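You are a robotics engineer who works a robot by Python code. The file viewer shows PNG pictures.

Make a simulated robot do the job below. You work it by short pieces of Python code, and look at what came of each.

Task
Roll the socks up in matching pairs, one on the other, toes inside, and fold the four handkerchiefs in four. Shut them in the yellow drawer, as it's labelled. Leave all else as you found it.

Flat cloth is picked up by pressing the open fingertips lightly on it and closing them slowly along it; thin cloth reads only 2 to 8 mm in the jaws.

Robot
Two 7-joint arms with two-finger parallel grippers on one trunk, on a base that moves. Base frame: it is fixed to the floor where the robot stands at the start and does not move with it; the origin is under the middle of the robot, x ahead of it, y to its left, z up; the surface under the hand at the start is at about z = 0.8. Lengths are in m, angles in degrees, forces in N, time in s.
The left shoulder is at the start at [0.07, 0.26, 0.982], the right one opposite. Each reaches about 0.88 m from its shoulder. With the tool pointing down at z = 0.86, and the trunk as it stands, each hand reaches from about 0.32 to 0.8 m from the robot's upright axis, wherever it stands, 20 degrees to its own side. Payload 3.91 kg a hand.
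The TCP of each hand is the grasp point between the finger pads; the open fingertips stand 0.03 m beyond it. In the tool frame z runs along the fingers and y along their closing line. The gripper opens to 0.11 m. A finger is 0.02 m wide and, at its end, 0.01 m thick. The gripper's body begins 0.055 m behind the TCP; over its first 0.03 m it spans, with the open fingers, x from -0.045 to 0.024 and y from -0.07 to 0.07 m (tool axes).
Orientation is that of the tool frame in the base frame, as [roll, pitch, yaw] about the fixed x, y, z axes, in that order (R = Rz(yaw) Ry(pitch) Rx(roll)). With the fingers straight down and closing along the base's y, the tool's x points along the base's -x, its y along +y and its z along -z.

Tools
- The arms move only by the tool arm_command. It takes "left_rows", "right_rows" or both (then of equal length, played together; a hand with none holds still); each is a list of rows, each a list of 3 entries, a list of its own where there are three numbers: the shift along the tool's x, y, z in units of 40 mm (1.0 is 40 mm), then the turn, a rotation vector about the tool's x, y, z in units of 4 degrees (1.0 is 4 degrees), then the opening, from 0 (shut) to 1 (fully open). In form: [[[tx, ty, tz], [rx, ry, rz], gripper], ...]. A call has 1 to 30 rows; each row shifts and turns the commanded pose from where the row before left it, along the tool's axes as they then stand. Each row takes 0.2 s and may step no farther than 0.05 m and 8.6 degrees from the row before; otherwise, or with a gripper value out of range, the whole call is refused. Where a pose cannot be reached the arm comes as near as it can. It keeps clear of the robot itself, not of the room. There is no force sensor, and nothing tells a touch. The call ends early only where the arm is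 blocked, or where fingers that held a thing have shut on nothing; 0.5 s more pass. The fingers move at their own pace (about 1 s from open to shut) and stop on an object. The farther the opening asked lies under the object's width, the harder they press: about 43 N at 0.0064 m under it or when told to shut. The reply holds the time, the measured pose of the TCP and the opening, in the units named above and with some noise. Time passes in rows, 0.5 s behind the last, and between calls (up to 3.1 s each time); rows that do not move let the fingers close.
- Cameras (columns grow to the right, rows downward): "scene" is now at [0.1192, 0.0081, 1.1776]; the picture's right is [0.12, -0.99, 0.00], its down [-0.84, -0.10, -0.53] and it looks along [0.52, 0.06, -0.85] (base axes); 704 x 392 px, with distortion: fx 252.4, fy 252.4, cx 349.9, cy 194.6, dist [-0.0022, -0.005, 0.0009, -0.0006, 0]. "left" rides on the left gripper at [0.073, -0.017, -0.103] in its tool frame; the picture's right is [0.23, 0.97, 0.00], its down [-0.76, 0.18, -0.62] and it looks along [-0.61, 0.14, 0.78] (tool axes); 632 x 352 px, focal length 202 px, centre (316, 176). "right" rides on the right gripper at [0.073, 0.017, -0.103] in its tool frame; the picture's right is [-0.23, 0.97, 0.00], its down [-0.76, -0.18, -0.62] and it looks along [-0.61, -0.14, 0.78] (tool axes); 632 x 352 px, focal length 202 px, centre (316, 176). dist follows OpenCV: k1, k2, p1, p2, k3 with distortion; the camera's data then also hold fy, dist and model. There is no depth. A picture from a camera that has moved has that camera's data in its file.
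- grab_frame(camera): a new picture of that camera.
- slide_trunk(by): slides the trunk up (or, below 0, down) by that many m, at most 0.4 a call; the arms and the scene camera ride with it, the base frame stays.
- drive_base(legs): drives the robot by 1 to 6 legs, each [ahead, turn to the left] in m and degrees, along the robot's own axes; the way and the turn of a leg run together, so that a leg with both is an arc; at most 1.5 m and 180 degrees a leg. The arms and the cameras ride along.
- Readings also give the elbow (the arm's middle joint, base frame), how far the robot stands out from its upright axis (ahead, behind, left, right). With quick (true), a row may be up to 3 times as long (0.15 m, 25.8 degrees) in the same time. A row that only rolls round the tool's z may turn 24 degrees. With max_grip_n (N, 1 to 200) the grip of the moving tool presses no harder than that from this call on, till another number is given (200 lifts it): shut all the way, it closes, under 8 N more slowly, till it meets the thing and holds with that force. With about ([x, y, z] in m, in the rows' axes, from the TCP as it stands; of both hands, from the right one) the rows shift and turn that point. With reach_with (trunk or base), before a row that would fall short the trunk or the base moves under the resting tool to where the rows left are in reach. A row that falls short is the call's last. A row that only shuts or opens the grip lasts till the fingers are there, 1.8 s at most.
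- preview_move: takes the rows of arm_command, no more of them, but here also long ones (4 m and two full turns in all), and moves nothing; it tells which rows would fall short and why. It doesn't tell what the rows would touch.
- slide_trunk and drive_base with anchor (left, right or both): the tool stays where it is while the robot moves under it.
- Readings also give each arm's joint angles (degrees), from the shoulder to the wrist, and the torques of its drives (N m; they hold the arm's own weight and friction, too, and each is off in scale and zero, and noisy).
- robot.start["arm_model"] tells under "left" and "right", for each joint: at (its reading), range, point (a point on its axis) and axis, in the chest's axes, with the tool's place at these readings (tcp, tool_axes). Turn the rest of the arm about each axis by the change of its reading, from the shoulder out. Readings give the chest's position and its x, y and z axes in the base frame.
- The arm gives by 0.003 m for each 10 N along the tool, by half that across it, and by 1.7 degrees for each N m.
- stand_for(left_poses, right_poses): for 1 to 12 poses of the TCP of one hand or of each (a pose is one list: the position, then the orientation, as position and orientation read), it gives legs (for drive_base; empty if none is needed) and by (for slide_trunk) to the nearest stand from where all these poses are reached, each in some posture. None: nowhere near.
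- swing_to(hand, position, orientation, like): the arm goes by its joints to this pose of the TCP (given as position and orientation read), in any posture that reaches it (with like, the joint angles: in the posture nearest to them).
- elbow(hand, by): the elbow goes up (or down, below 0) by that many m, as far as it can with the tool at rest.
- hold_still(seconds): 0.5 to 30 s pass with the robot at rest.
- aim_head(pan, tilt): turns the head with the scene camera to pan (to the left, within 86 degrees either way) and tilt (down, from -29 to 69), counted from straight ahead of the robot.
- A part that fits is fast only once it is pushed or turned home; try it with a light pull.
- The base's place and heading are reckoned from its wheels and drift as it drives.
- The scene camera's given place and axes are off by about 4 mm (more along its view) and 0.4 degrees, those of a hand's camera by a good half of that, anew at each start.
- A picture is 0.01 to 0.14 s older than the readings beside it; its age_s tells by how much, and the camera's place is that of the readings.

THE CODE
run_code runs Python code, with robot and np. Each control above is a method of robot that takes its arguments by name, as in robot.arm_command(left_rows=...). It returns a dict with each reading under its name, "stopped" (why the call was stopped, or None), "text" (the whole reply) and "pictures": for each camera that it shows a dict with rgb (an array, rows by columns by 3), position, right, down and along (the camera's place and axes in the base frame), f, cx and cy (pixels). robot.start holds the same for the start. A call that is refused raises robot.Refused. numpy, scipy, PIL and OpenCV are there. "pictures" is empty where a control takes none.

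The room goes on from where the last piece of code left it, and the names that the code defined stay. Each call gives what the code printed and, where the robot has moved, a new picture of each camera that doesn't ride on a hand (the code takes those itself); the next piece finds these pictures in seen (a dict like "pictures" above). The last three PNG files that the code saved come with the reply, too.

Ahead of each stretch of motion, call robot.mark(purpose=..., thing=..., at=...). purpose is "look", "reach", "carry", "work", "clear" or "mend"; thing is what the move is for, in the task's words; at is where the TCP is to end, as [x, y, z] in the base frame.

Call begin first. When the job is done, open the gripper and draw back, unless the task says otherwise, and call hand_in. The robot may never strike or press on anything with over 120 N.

Request:
begin()

```text
The code runs in /workdir/runs/start0.
time: 0.0
left_position: [0.556, 0.3023, 0.9083]
left_orientation: [-179.9, -0.1, -180.0]
left_width: 0.1099
left_joint angles: [131.4, 29.1, -128.1, 90.7, -74.6, 35.2, 144.3]
left_joint torques: [22.17, -1.78, 8.22, -5.8, -0.15, 0.13, 0.14]
left_elbow: [0.34, 0.423, 1.194]
right_position: [0.5394, -0.1857, 0.8611]
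right_orientation: [-180.0, -0.1, 180.0]
right_width: 0.1099
right_joint angles: [119.8, 22.0, -111.5, 96.4, -77.5, 26.3, 162.1]
right_joint torques: [20.05, -0.65, 6.68, -3.02, 0.04, 0.04, 0.01]
right_elbow: [0.39, -0.375, 1.152]
trunk travel left (down, up): [-0.492, 0.448]
robot x, y, heading: [-0.002, 0.002, 0.0]
stands out: [0.61, 0.28, 0.51, 0.45]
chest position: [0.0002, -0.0, 0.9824]
chest axes: [[1.0, 0.0, -0.0002], [0.0, 1.0, 0.0], [0.0002, 0.0, 1.0]]
head pan, tilt: [6.7, 58.1]
at 0 s; pictures: scene
```

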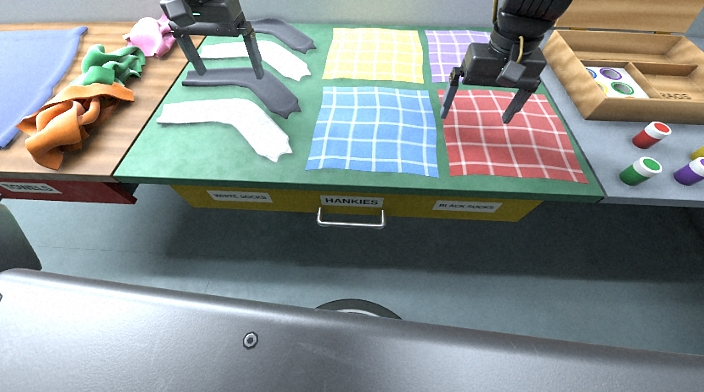

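```python
import cv2, pickle
from PIL import Image
print(robot.start.keys())
for k,v in robot.start.items():
    if k not in('pictures','text'): print(k,v)
P={}
for c in ['scene','left','right']:
    r=robot.grab_frame(camera=c)
    p=r['pictures'][c]; P[c]=p
    print({k:v for k,v in p.items() if k!='rgb'})
    Image.fromarray(p['rgb']).resize((p['rgb'].shape[1]*2,p['rgb'].shape[0]*2),Image.LANCZOS).save(f'{c}.png')
print(r['text'])
```

```text
dict_keys(['stopped', 'text', 'time', 'left_position', 'left_orientation', 'left_width', 'left_joint angles', 'left_joint torques', 'left_elbow', 'right_position', 'right_orientation', 'right_width', 'right_joint angles', 'right_joint torques', 'right_elbow', 'trunk travel left (down, up)', 'robot x, y, heading', 'stands out', 'chest position', 'chest axes', 'head pan, tilt', 'pictures', 'arm_model'])
stopped None
time 0.0
left_position [0.556, 0.3023, 0.9083]
left_orientation [-179.9, -0.1, -180.0]
left_width 0.1099
left_joint angles [131.4, 29.1, -128.1, 90.7, -74.6, 35.2, 144.3]
left_joint torques [22.17, -1.78, 8.22, -5.8, -0.15, 0.13, 0.14]
left_elbow [0.34, 0.423, 1.194]
right_position [0.5394, -0.1857, 0.8611]
right_orientation [-180.0, -0.1, 180.0]
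right_width 0.1099
right_joint angles [119.8, 22.0, -111.5, 96.4, -77.5, 26.3, 162.1]
right_joint torques [20.05, -0.65, 6.68, -3.02, 0.04, 0.04, 0.01]
right_elbow [0.39, -0.375, 1.152]
trunk travel left (down, up) [-0.492, 0.448]
robot x, y, heading [-0.002, 0.002, 0.0]
stands out [0.61, 0.28, 0.51, 0.45]
chest position [0.0002, -0.0, 0.9824]
chest axes [[1.0, 0.0, -0.0002], [0.0, 1.0, 0.0], [0.0002, 0.0, 1.0]]
head pan, tilt [6.7, 58.1]
arm_model {'left': {'at': [131.35, 29.08, -128.06, 90.69, -74.61, 35.16, 144.29], 'range': [[-66.0, 170.0], [-23.0, 147.0], [-147.0, 147.0], [2.0, 144.0], [-84.0, 84.0], [-115.0, 115.0], [-172.0, 172.0]], 'point': [[0.0698, 0.1877, 0.0001], [0.0698, 0.2601, 0.0001], [0.1443, 0.3153, 0.0657], [0.3396, 0.4227, 0.2121], [0.5195, 0.2764, 0.1797], [0.5557, 0.3025, 0.1162], [0.5557, 0.3024, 0.0612]], 'axis': [[0.0, -1.0, 0.0], [-0.6608, 0.0, 0.7505], [-0.6559, -0.4859, -0.5776], [0.2954, 0.5389, -0.7889], [-0.6642, -0.4777, -0.575], [-0.5837, 0.812, -0.0003], [0.0007, 0.0008, 1.0]], 'slides': [False, False, False, False, False, False, False], 'tcp': [0.5556, 0.3023, -0.0738], 'tool_axes': [[-1.0, 0.0, 0.0007], [0.0, 1.0, -0.0008], [-0.0007, -0.0008, -1.0]]}, 'right': {'at': [119.79, 22.0, -111.46, 96.4, -77.52, 26.28, 162.07], 'range': [[-66.0, 170.0], [-23.0, 147.0], [-147.0, 147.0], [2.0, 144.0], [-84.0, 84.0], [-115.0, 115.0], [-172.0, 172.0]], 'point': [[0.0698, -0.1878, 0.0001], [0.0698, -0.2602, 0.0001], [0.1611, -0.3027, 0.0524], [0.3893, -0.3752, 0.17], [0.5066, -0.175, 0.1385], [0.5392, -0.1856, 0.069], [0.5391, -0.1857, 0.014]], 'axis': [[0.0, -1.0, 0.0], [0.4971, 0.0, -0.8677], [0.8046, -0.3746, 0.4609], [-0.3437, 0.3392, 0.8757], [0.8535, -0.2761, 0.4419], [0.3081, 0.9514, -0.0007], [-0.001, -0.0004, -1.0]], 'slides': [False, False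, False, False, False, False, False], 'tcp': [0.539, -0.1857, -0.121], 'tool_axes': [[-1.0, 0.0003, 0.001], [0.0003, 1.0, -0.0004], [-0.001, -0.0004, -1.0]]}}
{'position': array([0.1192, 0.0081, 1.1776]), 'right': array([ 0.116 , -0.9932,  0.    ]), 'down': array([-0.8438, -0.0986, -0.5276]), 'along': array([ 0.524 ,  0.0612, -0.8495]), 'f': 252.4, 'cx': 349.9, 'cy': 194.6, 'fy': 252.4, 'dist': array([-0.0022, -0.005 ,  0.0009, -0.0006,  0.    ]), 'model': 'radial', 'age_s': 0.037}
{'position': array([0.4832, 0.2844, 1.0122]), 'right': array([-0.2266,  0.9739, -0.0019]), 'down': array([0.7629, 0.1786, 0.6213]), 'along': array([ 0.6055,  0.1394, -0.7835]), 'f': 201.8, 'cx': 316.0, 'cy': 176.0, 'age_s': 0.021}
{'position': array([ 0.4669, -0.1685,  0.9629]), 'right': array([ 0.228 ,  0.9737, -0.0023]), 'down': array([ 0.7629, -0.1771,  0.6219]), 'along': array([ 0.605 , -0.1435, -0.7832]), 'f': 201.8, 'cx': 316.0, 'cy': 176.0, 'age_s': 0.022}
taken
at 0 s; pictures: scene.png, left.png, right.png
```

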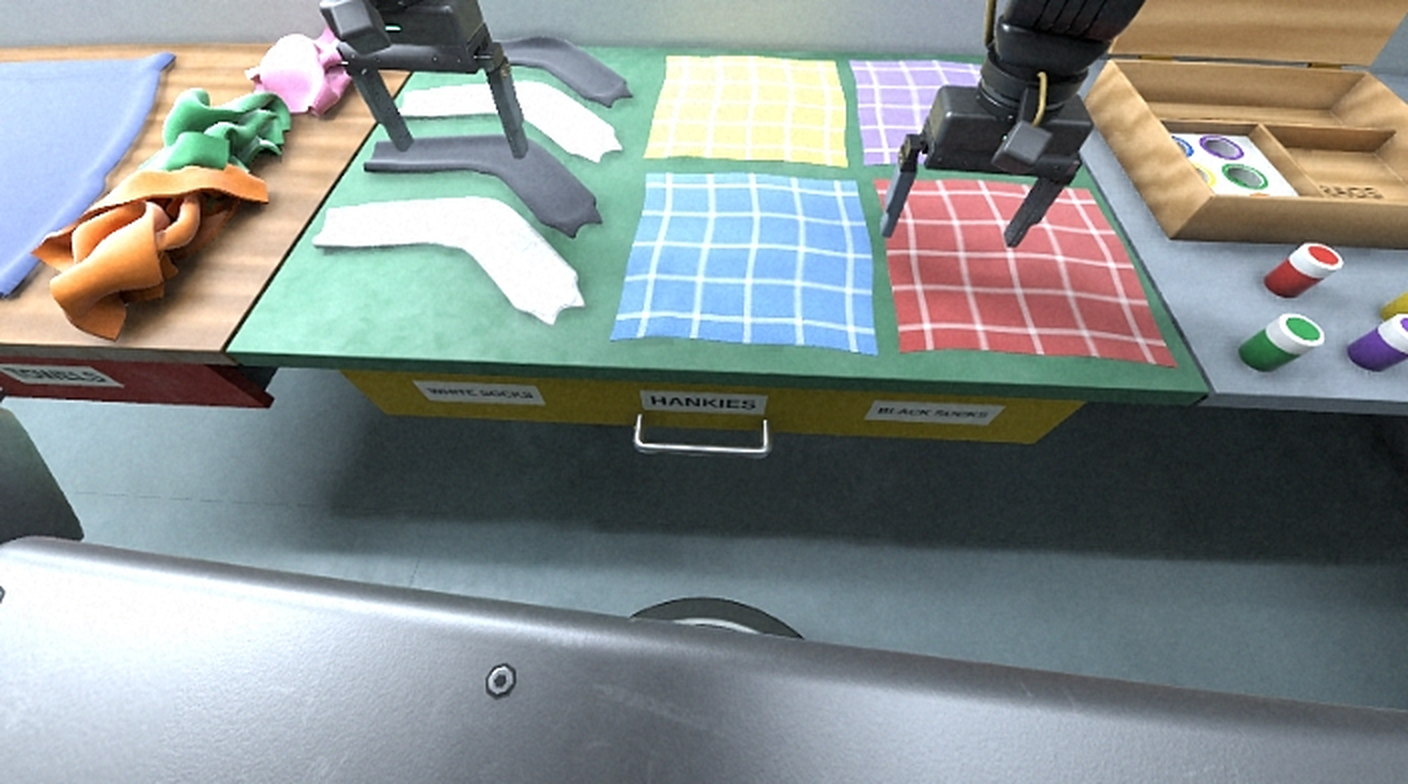

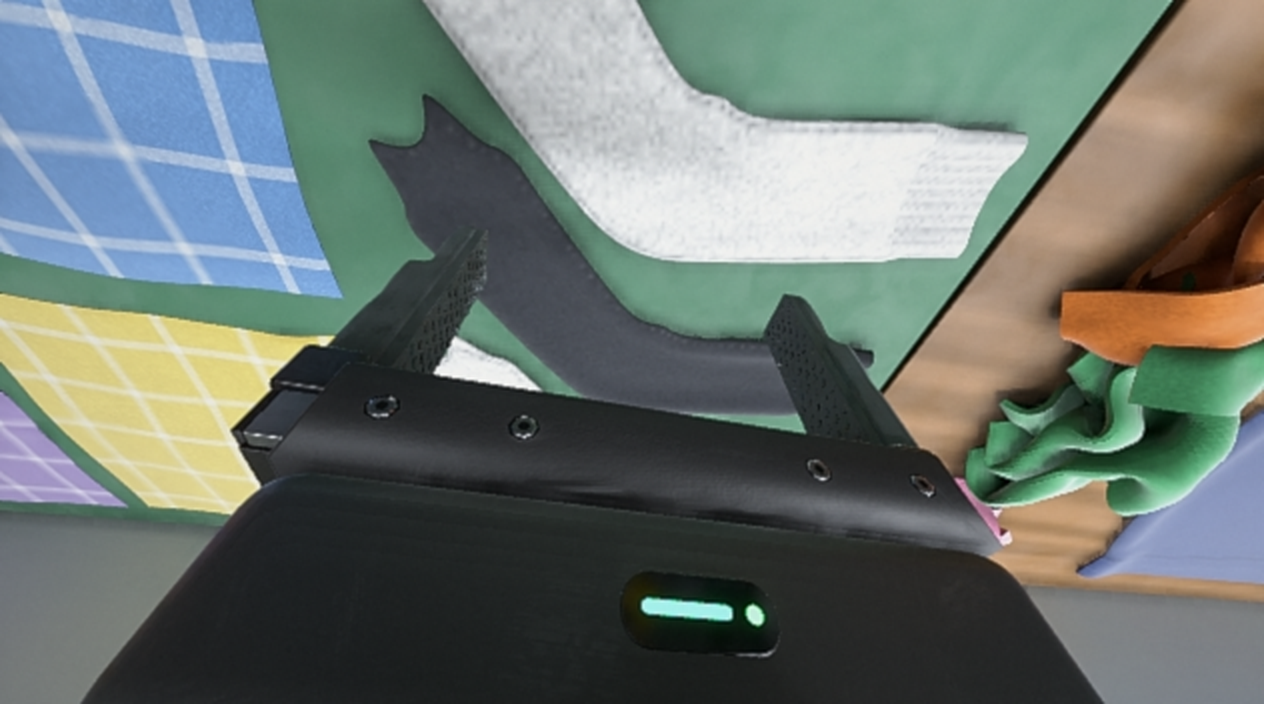

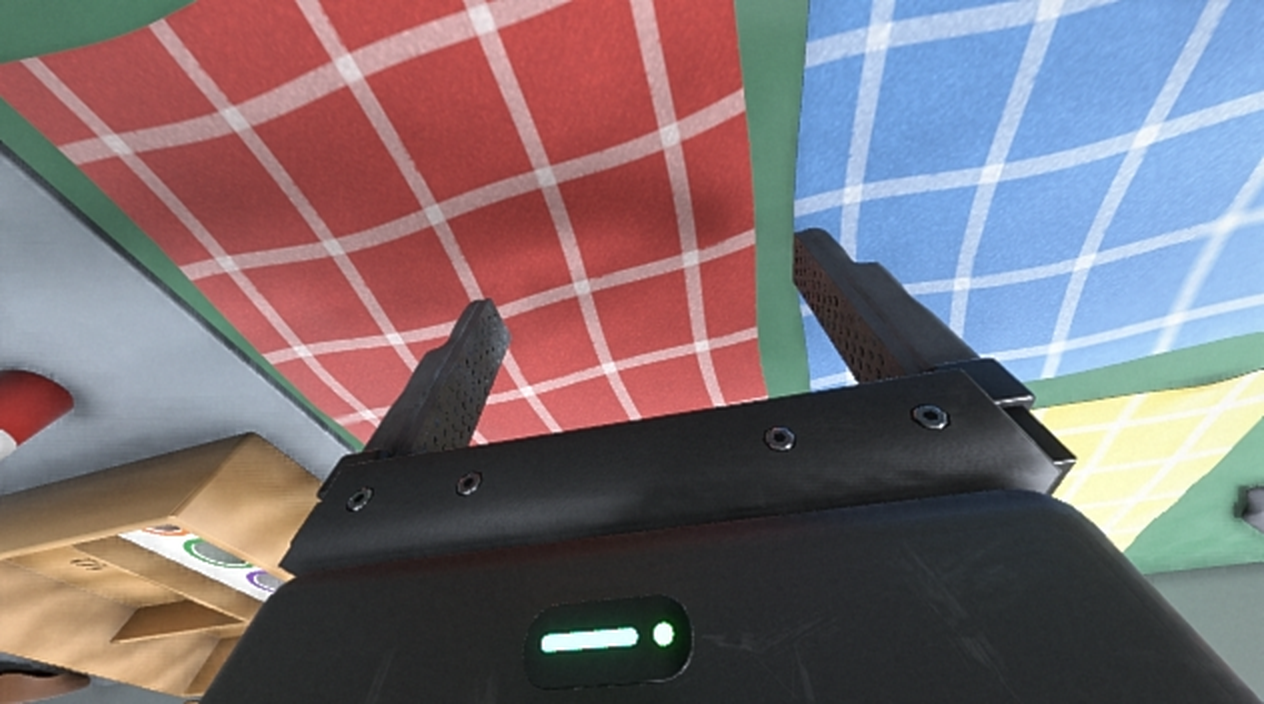

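```python
from scipy.spatial.transform import Rotation as Rot, Slerp
np.set_printoptions(precision=4,suppress=True,linewidth=160)
def KD(p):
    K=np.array([[p['f'],0,p['cx']],[0,p.get('fy',p['f']),p['cy']],[0,0,1.]])
    return K,np.array(p.get('dist',np.zeros(5)),float)
def CR(p):
    M=np.array([p['right'],p['down'],p['along']],float)
    U,S,Vt=np.linalg.svd(M); return U@Vt
def proj(p,X):
    X=np.atleast_2d(np.array(X,float)); K,d=KD(p)
    c=(X-p['position'])@CR(p).T
    z=np.where(c[:,2]>1e-3,c[:,2],np.nan)
    x=c[:,0]/z;y=c[:,1]/z;r2=x*x+y*y
    k=1+d[0]*r2+d[1]*r2*r2+d[4]*r2**3
    xd=x*k+2*d[2]*x*y+d[3]*(r2+2*x*x); yd=y*k+d[2]*(r2+2*y*y)+2*d[3]*x*y
    xd=np.where(r2>5,np.nan,xd)
    return np.c_[K[0,0]*xd+K[0,2],K[1,1]*yd+K[1,2]]
def ray(p,uv):
    K,d=KD(p)
    n=cv2.undistortPoints(np.array([[uv]],float),K,d)[0,0]
    v=CR(p).T@np.array([n[0],n[1],1.]); return v/np.linalg.norm(v)
def bp(p,uv,z):
    v=ray(p,uv); return p['position']+v*(z-p['position'][2])/v[2]
def bpx(p,uv,x):
    v=ray(p,uv); return p['position']+v*(x-p['position'][0])/v[0]
def tri(obs):
    A=np.zeros((3,3));b=np.zeros(3)
    for p,uv in obs:
        v=ray(p,uv);M=np.eye(3)-np.outer(v,v);A+=M;b+=M@p['position']
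    X=np.linalg.solve(A,b)
    return X,[float(np.linalg.norm(proj(p,X)[0]-uv)) for p,uv in obs]
def ortho(p,z,xr=(0.33,0.95),yr=(-0.45,0.55),s=1400,grid=0.05):
    xs=xr[1]-(np.arange(int((xr[1]-xr[0])*s))+.5)/s; ys=yr[1]-(np.arange(int((yr[1]-yr[0])*s))+.5)/s
    Y,X=np.meshgrid(ys,xs)
    uv=proj(p,np.c_[X.ravel(),Y.ravel(),np.full(X.size,z)])
    uv=np.nan_to_num(uv,nan=-100).astype(np.float32)
    im=cv2.remap(p['rgb'],uv[:,0].reshape(X.shape),uv[:,1].reshape(X.shape),cv2.INTER_CUBIC)
    if grid:
        ov=im.copy()
        for x in np.arange(np.ceil(xr[0]/grid)*grid,xr[1],grid):
            r=int((xr[1]-x)*s); cv2.line(ov,(0,r),(im.shape[1],r),(0,0,0),1)
        for y in np.arange(np.ceil(yr[0]/grid)*grid,yr[1],grid):
            c=int((yr[1]-y)*s); cv2.line(ov,(c,0),(c,im.shape[0]),(0,0,0),1)
        im=cv2.addWeighted(im,0.7,ov,0.3,0)
        for x in np.arange(np.ceil(xr[0]/grid)*grid,xr[1],grid):
            r=int((xr[1]-x)*s); cv2.putText(im,f'{x:.2f}',(2,r-2),0,0.45,(255,0,255),1,cv2.LINE_AA)
        for y in np.arange(np.ceil(yr[0]/grid)*grid,yr[1],grid):
            c=int((yr[1]-y)*s); cv2.putText(im,f'{y:.2f}',(c-18,im.shape[0]-5),0,0.45,(255,0,255),1,cv2.LINE_AA)
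    return im
def save(im,n): Image.fromarray(im).save(n+'.png')
def big(p,n,k=2,box=None):
    im=Image.fromarray(p['rgb'])
    if box: im=im.crop(box)
    im.resize((im.size[0]*k,im.size[1]*k),Image.LANCZOS).save(n+'.png')
S,L,R_=P['scene'],P['left'],P['right']
print(tri([(S,(647/2,173/2)),(L,(341/2,297/2))]))
print(tri([(S,(602/2,222/2)),(L,(370/2,140/2))]))
print(tri([(S,(572/2,237/2)),(L,(426/2,94/2))]))
print(tri([(S,(313/2,246/2)),(L,(1027/2,136/2))]))
print(tri([(S,(1176/2,367/2)),(R_,(-20/2,64/2))]))
print(tri([(S,(644/2,157/2)),(R_,(1264/2,369/2))]))
P0=dict(P)
save(ortho(S,0.8),'o_s');save(ortho(L,0.8),'o_l');save(ortho(R_,0.8),'o_r')
```

```text
(array([0.652 , 0.1356, 0.7952]), [0.9142559533048406, 1.7664928388155887])
(array([0.553 , 0.1695, 0.7999]), [1.367041351556071, 3.162114286131556])
(array([0.5273, 0.1971, 0.7991]), [1.1971804809802795, 2.8860142991068845])
(array([0.4793, 0.4651, 0.806 ]), [1.5013224894143842, 3.5338452603188557])
(array([ 0.4252, -0.3899,  0.7979]), [2.9930426512841444, 8.397306982352566])
(array([0.6952, 0.1467, 0.7889]), [0.2300775283784776, 0.5511598384895565])
at 0 s; pictures: o_s.png, o_l.png, o_r.png
```

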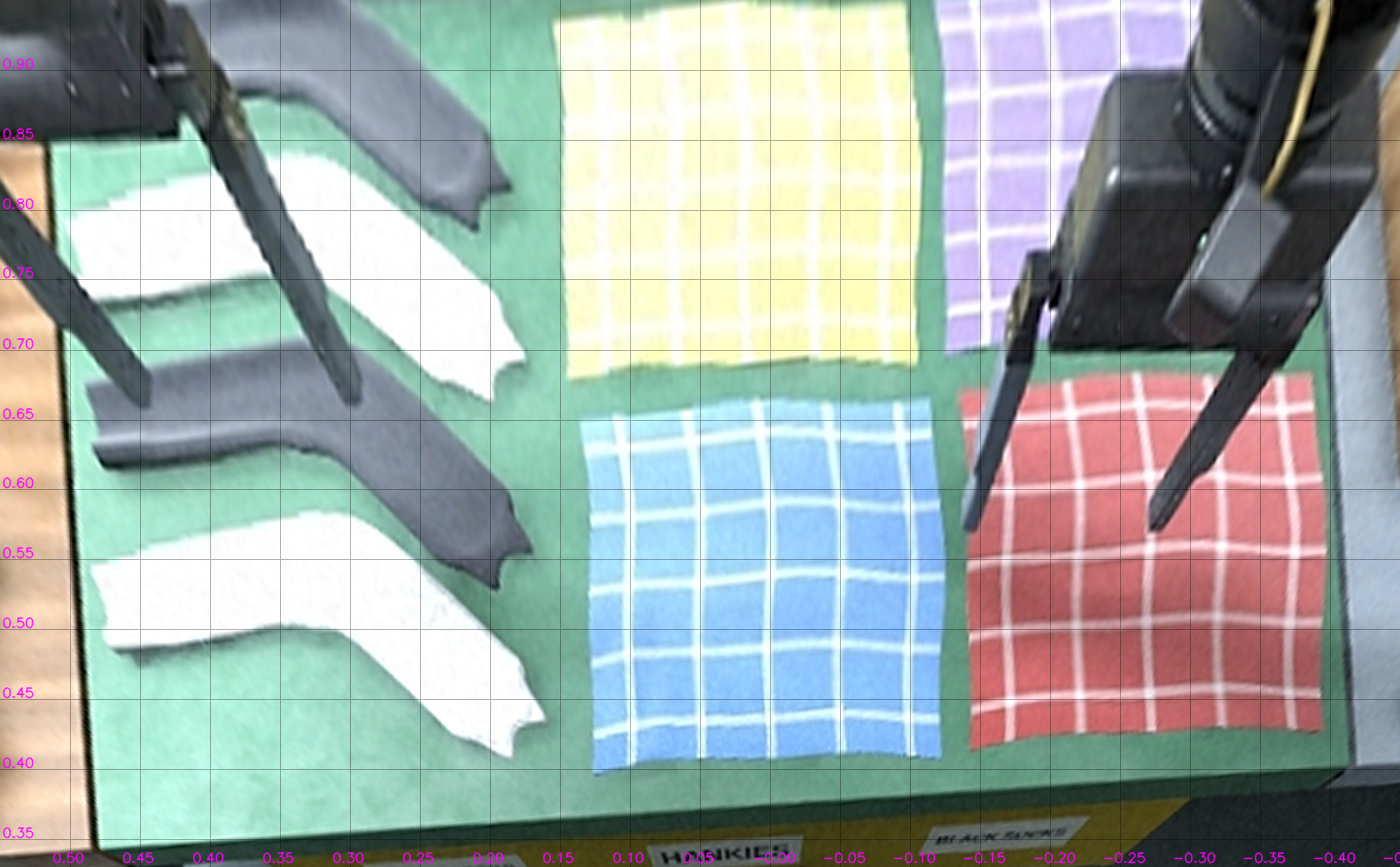

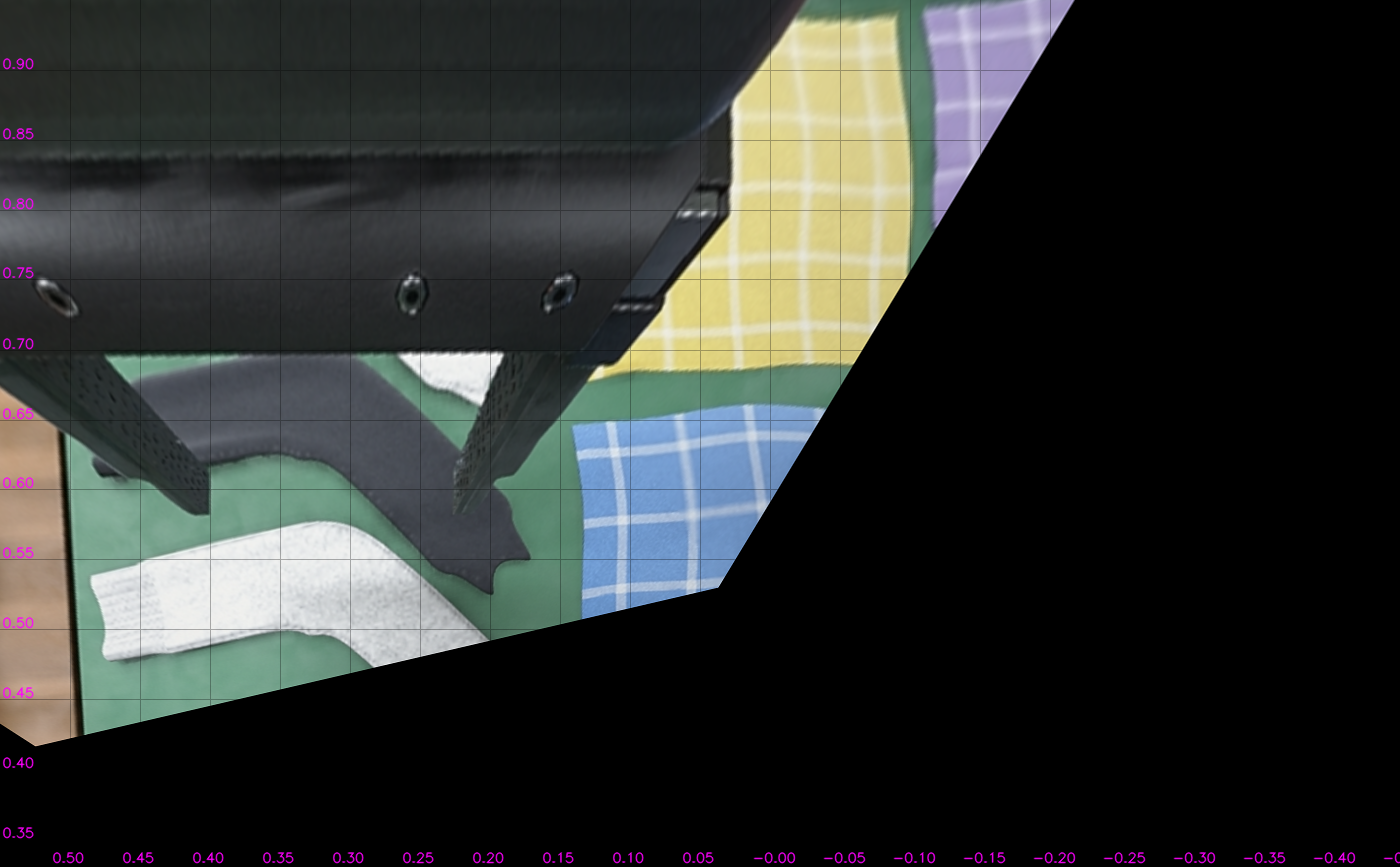

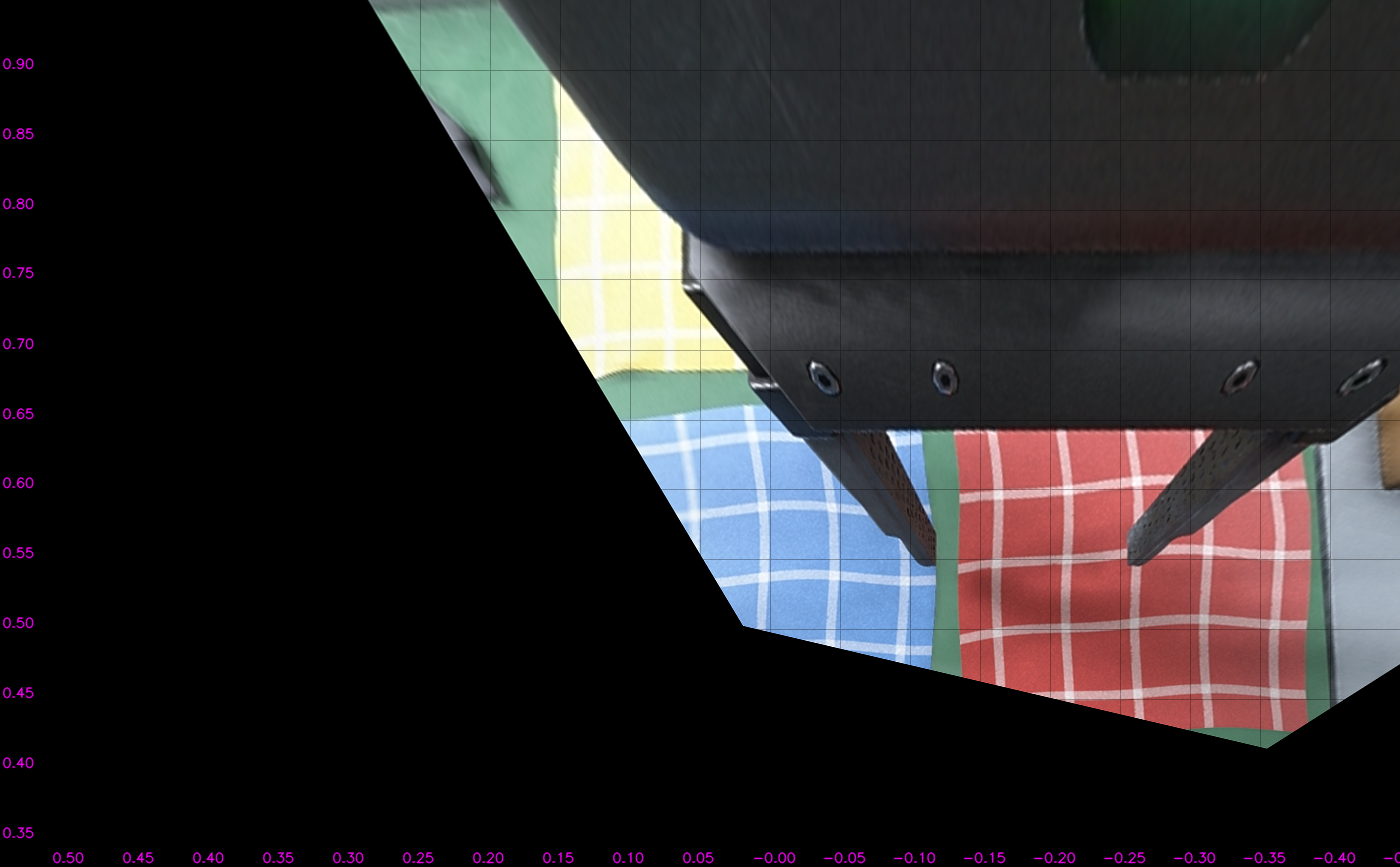

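```python
AM=robot.start['arm_model']
def rotv(a,ang): return Rot.from_rotvec(np.array(a)/np.linalg.norm(a)*ang).as_matrix()
def fk(h,q,full=False):
    m=AM[h]; Rm=np.eye(3); t=np.zeros(3); pts=[];axs=[]
    for i in range(7):
        a=np.array(m['axis'][i]); p=np.array(m['point'][i])
        pts.append(Rm@p+t); axs.append(Rm@a)
        Ri=rotv(a,np.radians(q[i]-m['at'][i])); ti=p-Ri@p
        t=Rm@ti+t; Rm=Rm@Ri
    tcp=Rm@np.array(m['tcp'])+t; T=Rm@np.array(m['tool_axes']).T
    return (tcp,T,np.array(pts),np.array(axs)) if full else (tcp,T)
for h in AM:
    print(h,fk(h,[0]*7,True))
def RPY(o): return Rot.from_euler('xyz',o,degrees=True).as_matrix()
def toRPY(R): return Rot.from_matrix(R).as_euler('xyz',degrees=True)
def Rz(d): return rotv([0,0,1],np.radians(d))
def Ry(d): return rotv([0,1,0],np.radians(d))
def Rx(d): return rotv([1,0,0],np.radians(d))
D0=np.diag([-1.,1,-1])
def pose(p,R): return [float(v) for v in p]+[float(v) for v in toRPY(R)]
for tilt in (0,20):
    r=robot.stand_for(left_poses=[pose([0.91,0.44,0.83],Ry(-tilt)@D0),pose([0.52,0.42,0.83],D0)],right_poses=[pose([0.85,0.25,0.83],Rz(-40)@Ry(-tilt)@D0),pose([0.46,0.22,0.83],Rz(-40)@D0)])
    print(r['text'])
big(S,'s1',5,(150,170,560,240))
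print(bpx(S,(319,222),0.34),bpx(S,(384,226),0.345))
for uv in [(114,176),(606,196),(171,185),(192,207),(543,201),(518,222)]: print(uv,bp(S,uv,0.8),bpx(S,uv,0.385))
```

```text
left (array([ 0.0701,  0.26  , -0.878 ]), array([[-1.    ,  0.0001,  0.0002],
       [ 0.0001,  1.    , -0.0003],
       [-0.0002, -0.0003, -1.    ]]), array([[ 0.0698,  0.1877,  0.0001],
       [ 0.0698,  0.2601,  0.0001],
       [ 0.0698,  0.2601, -0.1135],
       [ 0.1009,  0.26  , -0.3783],
       [ 0.07  ,  0.2601, -0.6104],
       [ 0.07  ,  0.26  , -0.688 ],
       [ 0.07  ,  0.26  , -0.743 ]]), array([[ 0.    , -1.    ,  0.    ],
       [ 1.    ,  0.    ,  0.0002],
       [-0.0003,  0.0001,  1.    ],
       [-0.0001, -1.    ,  0.0002],
       [ 1.    , -0.0001,  0.0002],
       [-0.0001, -1.    ,  0.0002],
       [-0.0002,  0.0003,  1.    ]]))
right (array([ 0.0701, -0.26  , -0.8779]), array([[-1.    ,  0.0001,  0.0001],
       [ 0.0001,  1.    , -0.0001],
       [-0.0001, -0.0001, -1.    ]]), array([[ 0.0698, -0.1878,  0.0001],
       [ 0.0698, -0.2602,  0.0001],
       [ 0.0698, -0.2602, -0.1134],
       [ 0.1009, -0.2601, -0.3783],
       [ 0.07  , -0.2601, -0.6104],
       [ 0.07  , -0.2601, -0.6879],
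       [ 0.07  , -0.2601, -0.7429]]), array([[ 0.    , -1.    ,  0.    ],
       [-1.    ,  0.    , -0.0003],
       [ 0.0003,  0.    , -1.0001],
       [-0.    , -1.    , -0.    ],
       [-1.    ,  0.    , -0.0002],
       [-0.    , -1.    ,  0.0001],
       [ 0.0001, -0.0001, -1.    ]]))
legs: [[0.0, 38.7], [0.4802, 0.0], [0.0, -38.7]]
by: 0.3
legs: [[0.0, 38.7], [0.4802, 0.0], [0.0, -38.7]]
by: 0.3
[0.34   0.0989 0.6989] [ 0.345  -0.0362  0.7023]
(114, 176) [0.3421 0.4747 0.8   ] [0.385  0.5644 0.7274]
(606, 196) [ 0.4024 -0.416   0.8   ] [ 0.385  -0.3899  0.8232]
(171, 185) [0.3351 0.3587 0.8   ] [0.385  0.4396 0.7128]
(192, 207) [0.2962 0.3006 0.8   ] [0.385  0.4474 0.6105]
(543, 201) [ 0.3784 -0.3003  0.8   ] [ 0.385  -0.3081  0.7904]
(518, 222) [ 0.3316 -0.2472  0.8   ] [ 0.385  -0.3114  0.7051]
at 0 s; pictures: scene
```

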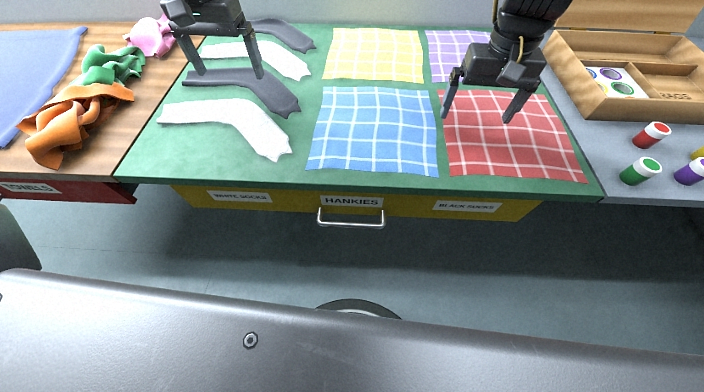

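```python
from scipy.optimize import least_squares
def ik(h,p,R,q0=None,w=0.002,margin=2):
    m=AM[h]; lo=np.array(m['range'])[:,0]+margin; hi=np.array(m['range'])[:,1]-margin
    q0=np.clip(np.array(m['at'] if q0 is None else q0,float),lo+.01,hi-.01)
    def f(q):
        t,T=fk(h,q)
        return np.r_[(t-p)*10,Rot.from_matrix(T@R.T).as_rotvec()*2,w*np.radians(q-q0)]
    s=least_squares(f,q0,bounds=(lo,hi),max_nfev=80)
    t,T=fk(h,s.x)
    return s.x,np.linalg.norm(t-p),np.degrees(np.linalg.norm(Rot.from_matrix(T@R.T).as_rotvec()))
def ikb(h,p,R,base,q0=None,cz=0.9824,**k):
    B=Rz(base[2]); return ik(h,B.T@(np.array(p)-np.array([base[0],base[1],cz])),B.T@R,q0,**k)
for base in [(0.15,0.3,0),(0.17,0.3,3),(0.15,0.2,10),(0.15,0.1,15),(0.15,0.05,20)]:
  for tilt in (0,20,35):
    a=ikb('left',[0.91,0.44,0.83],Ry(-tilt)@D0,base); b=ikb('right',[0.85,0.25,0.83],Rz(40)@Ry(-tilt)@D0,base)
    print(base,tilt,np.round(a[0]),round(a[1],3),round(a[2],1),np.round(b[0]),round(b[1],3),round(b[2],1))
save(ortho(S,0.8,xr=(0.33,1.05),yr=(0.05,0.65),s=1600),'o_s')
big(L,'l',4,(180,0,560,220))
```

```text
(0.15, 0.3, 0) 0 [ 106.   -8. -145.   28.  -60.   54.  138.] 0.023 9.1 [ 108.  -16. -145.   32.  -62.   58.  107.] 0.01 3.9
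(0.15, 0.3, 0) 20 [ 107.   -3. -130.   38.  -61.   28.  139.] 0.0 0.0 [ 110.    3. -117.   59.  -57.   23.  114.] 0.0 0.0
(0.15, 0.3, 0) 35 [ 111.    7. -126.   66.  -50.    2.  154.] 0.0 0.0 [ 110.   13. -116.   78.  -41.    6.  122.] 0.0 0.0
(0.17, 0.3, 3) 0 [ 106.  -11. -145.   29.  -60.   55.  139.] 0.021 8.2 [ 112.  -12. -145.   42.  -61.   57.  112.] 0.0 0.0
(0.17, 0.3, 3) 20 [ 109.   -4. -128.   43.  -61.   26.  142.] 0.0 0.0 [ 112.   10. -118.   72.  -55.   19.  122.] 0.0 0.0
(0.17, 0.3, 3) 35 [ 111.    5. -122.   67.  -53.   -0.  153.] 0.0 0.0 [ 111.   20. -114.   87.  -44.    1.  125.] 0.0 0.0
(0.15, 0.2, 10) 0 [ 104.  -10. -145.   25.  -54.   53.  134.] 0.036 13.8 [ 109.  -14. -145.   33.  -64.   58.  114.] 0.007 2.9
(0.15, 0.2, 10) 20 [ 103.  -12. -145.   21.  -50.   46.  135.] 0.004 1.6 [ 112.    5. -121.   64.  -55.   21.  127.] 0.0 0.0
(0.15, 0.2, 10) 35 [ 107.    3. -124.   52.  -47.    9.  139.] 0.0 0.0 [ 111.   15. -116.   82.  -45.    0.  132.] 0.0 0.0
(0.15, 0.1, 15) 0 [ 103.   -8. -145.   23.  -51.   51.  128.] 0.047 17.3 [ 108.  -17. -145.   30.  -59.   57.  124.] 0.016 6.3
(0.15, 0.1, 15) 20 [ 101.   -8. -145.   19.  -44.   46.  130.] 0.015 4.9 [ 110.   -4. -123.   53.  -55.   25.  131.] 0.0 0.0
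(0.15, 0.1, 15) 35 [ 104.    1. -128.   38.  -43.   20.  129.] 0.0 0.0 [ 110.    7. -117.   74.  -46.    1.  137.] 0.0 0.0
(0.15, 0.05, 20) 0 [ 102.   -9. -145.   21.  -46.   50.  127.] 0.06 21.0 [ 107.  -15. -145.   30.  -59.   57.  128.] 0.018 7.2
(0.15, 0.05, 20) 20 [ 100.   -9. -145.   17.  -38.   45.  130.] 0.028 8.8 [ 110.   -4. -126.   50.  -55.   27.  134.] 0.0 0.0
(0.15, 0.05, 20) 35 [  97.   -9. -145.   15.  -31.   40.  133.] 0.003 0.8 [ 110.    6. -118.   71.  -47.    1.  141.] 0.0 0.0
at 0 s; pictures: o_s.png, l.png
```

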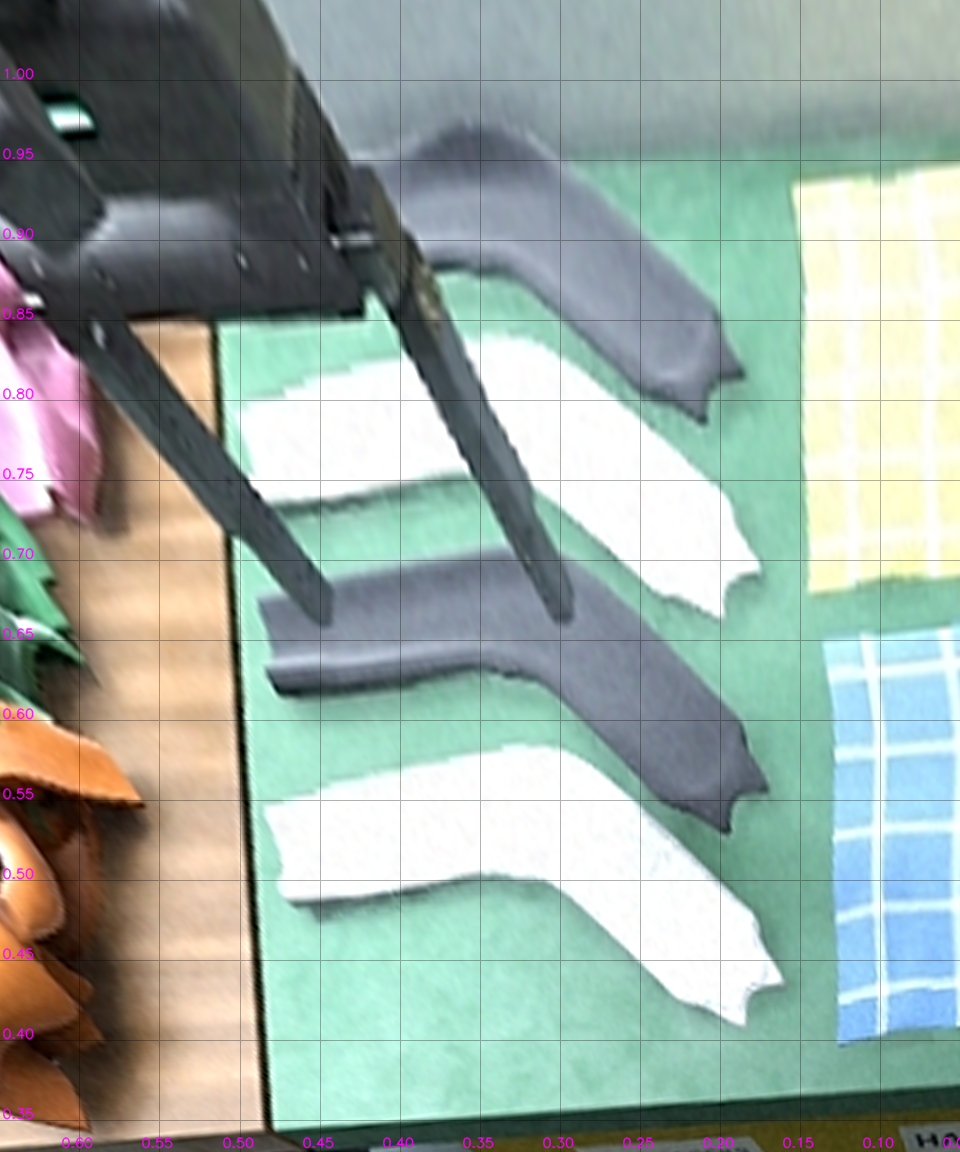

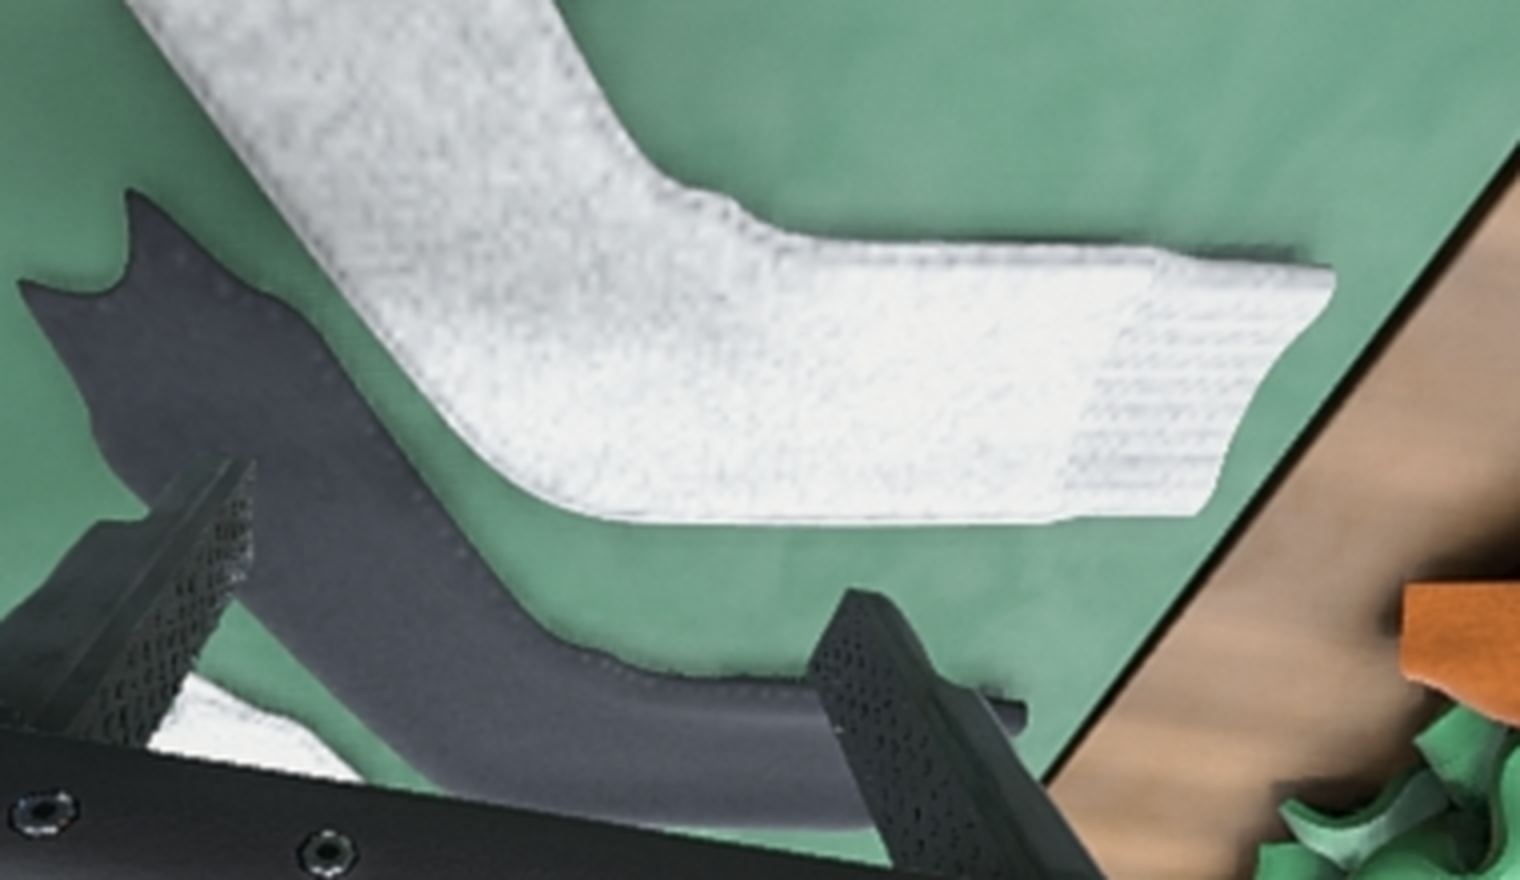

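```python
from scipy.interpolate import PchipInterpolator, CubicHermiteSpline
for dz in (0,0.1,0.2,0.3):
  for tilt in (0,15,30):
    out=[]
    for x in np.arange(0.6,0.95,0.01):
        a=ikb('left',[x,0.16,0.83],Ry(-tilt)@D0,(0,0,0),cz=0.9824+dz)
        if a[1]>0.001 or a[2]>0.5: break
        last=a
    print(dz,tilt,round(x-0.01,2),np.round(last[0]))
```

```text
0 0 0.69 [ 111.   -5. -145.   42.  -64.   55.  139.]
0 15 0.76 [ 108.   -5. -145.   34.  -54.   45.  143.]
0 30 0.82 [ 105.   -5. -145.   30.  -43.   32.  148.]
0.1 0 0.7 [ 101.   -5. -145.   38.  -57.   49.  143.]
0.1 15 0.77 [  94.   -8. -145.   20.  -52.   42.  139.]
0.1 30 0.82 [  94.   -5. -143.   27.  -39.   25.  147.]
0.2 0 0.69 [  91.   -4. -145.   37.  -50.   42.  147.]
0.2 15 0.76 [  84.   -8. -145.   17.  -46.   37.  142.]
0.2 30 0.81 [  81.   -8. -145.   13.  -35.   25.  145.]
0.3 0 0.67 [  78.   -7. -145.   25.  -48.   39.  143.]
0.3 15 0.73 [  74.   -8. -145.   15.  -40.   30.  144.]
0.3 30 0.77 [  75.   -5. -140.   23.  -30.   11.  145.]
at 0 s; pictures: none, as the robot has not moved
```

```python
LOG=[]
def grab(*cams):
    out={}
    for c in (cams or ['scene','left','right']):
        out[c]=robot.grab_frame(camera=c)['pictures'][c]
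    LOG.append(out); return out
robot.mark(purpose='reach',thing='socks',at=[0.556,0.302,1.058])
r=robot.slide_trunk(by=0.15); print(r['text'])
P1=grab()
for c in P1: big(P1[c],c)
```

```text
time: 2.5
left_position: [0.5566, 0.3025, 1.0576]
left_orientation: [-179.9, -0.1, -180.0]
left_width: 0.1099
left_joint angles: [131.2, 29.1, -128.0, 90.7, -74.6, 35.0, 144.3]
left_joint torques: [23.23, -2.0, 8.43, -5.58, -0.28, 0.29, 0.1]
left_elbow: [0.34, 0.423, 1.344]
right_position: [0.5396, -0.1857, 1.0103]
right_orientation: [-180.0, -0.1, 180.0]
right_width: 0.1099
right_joint angles: [119.5, 22.1, -111.3, 96.4, -77.7, 26.0, 162.1]
right_joint torques: [21.05, -0.55, 6.66, -3.9, -0.04, 0.08, -0.01]
right_elbow: [0.39, -0.375, 1.302]
trunk travel left (down, up): [-0.642, 0.298]
robot x, y, heading: [-0.002, 0.002, 0.0]
stands out: [0.61, 0.28, 0.51, 0.45]
chest position: [0.0006, -0.0, 1.1333]
chest axes: [[1.0, 0.0, -0.0005], [0.0, 1.0, 0.0], [0.0005, 0.0, 1.0]]
head pan, tilt: [6.7, 58.1]
at 2 s; pictures: scene, scene.png, left.png, right.png
```

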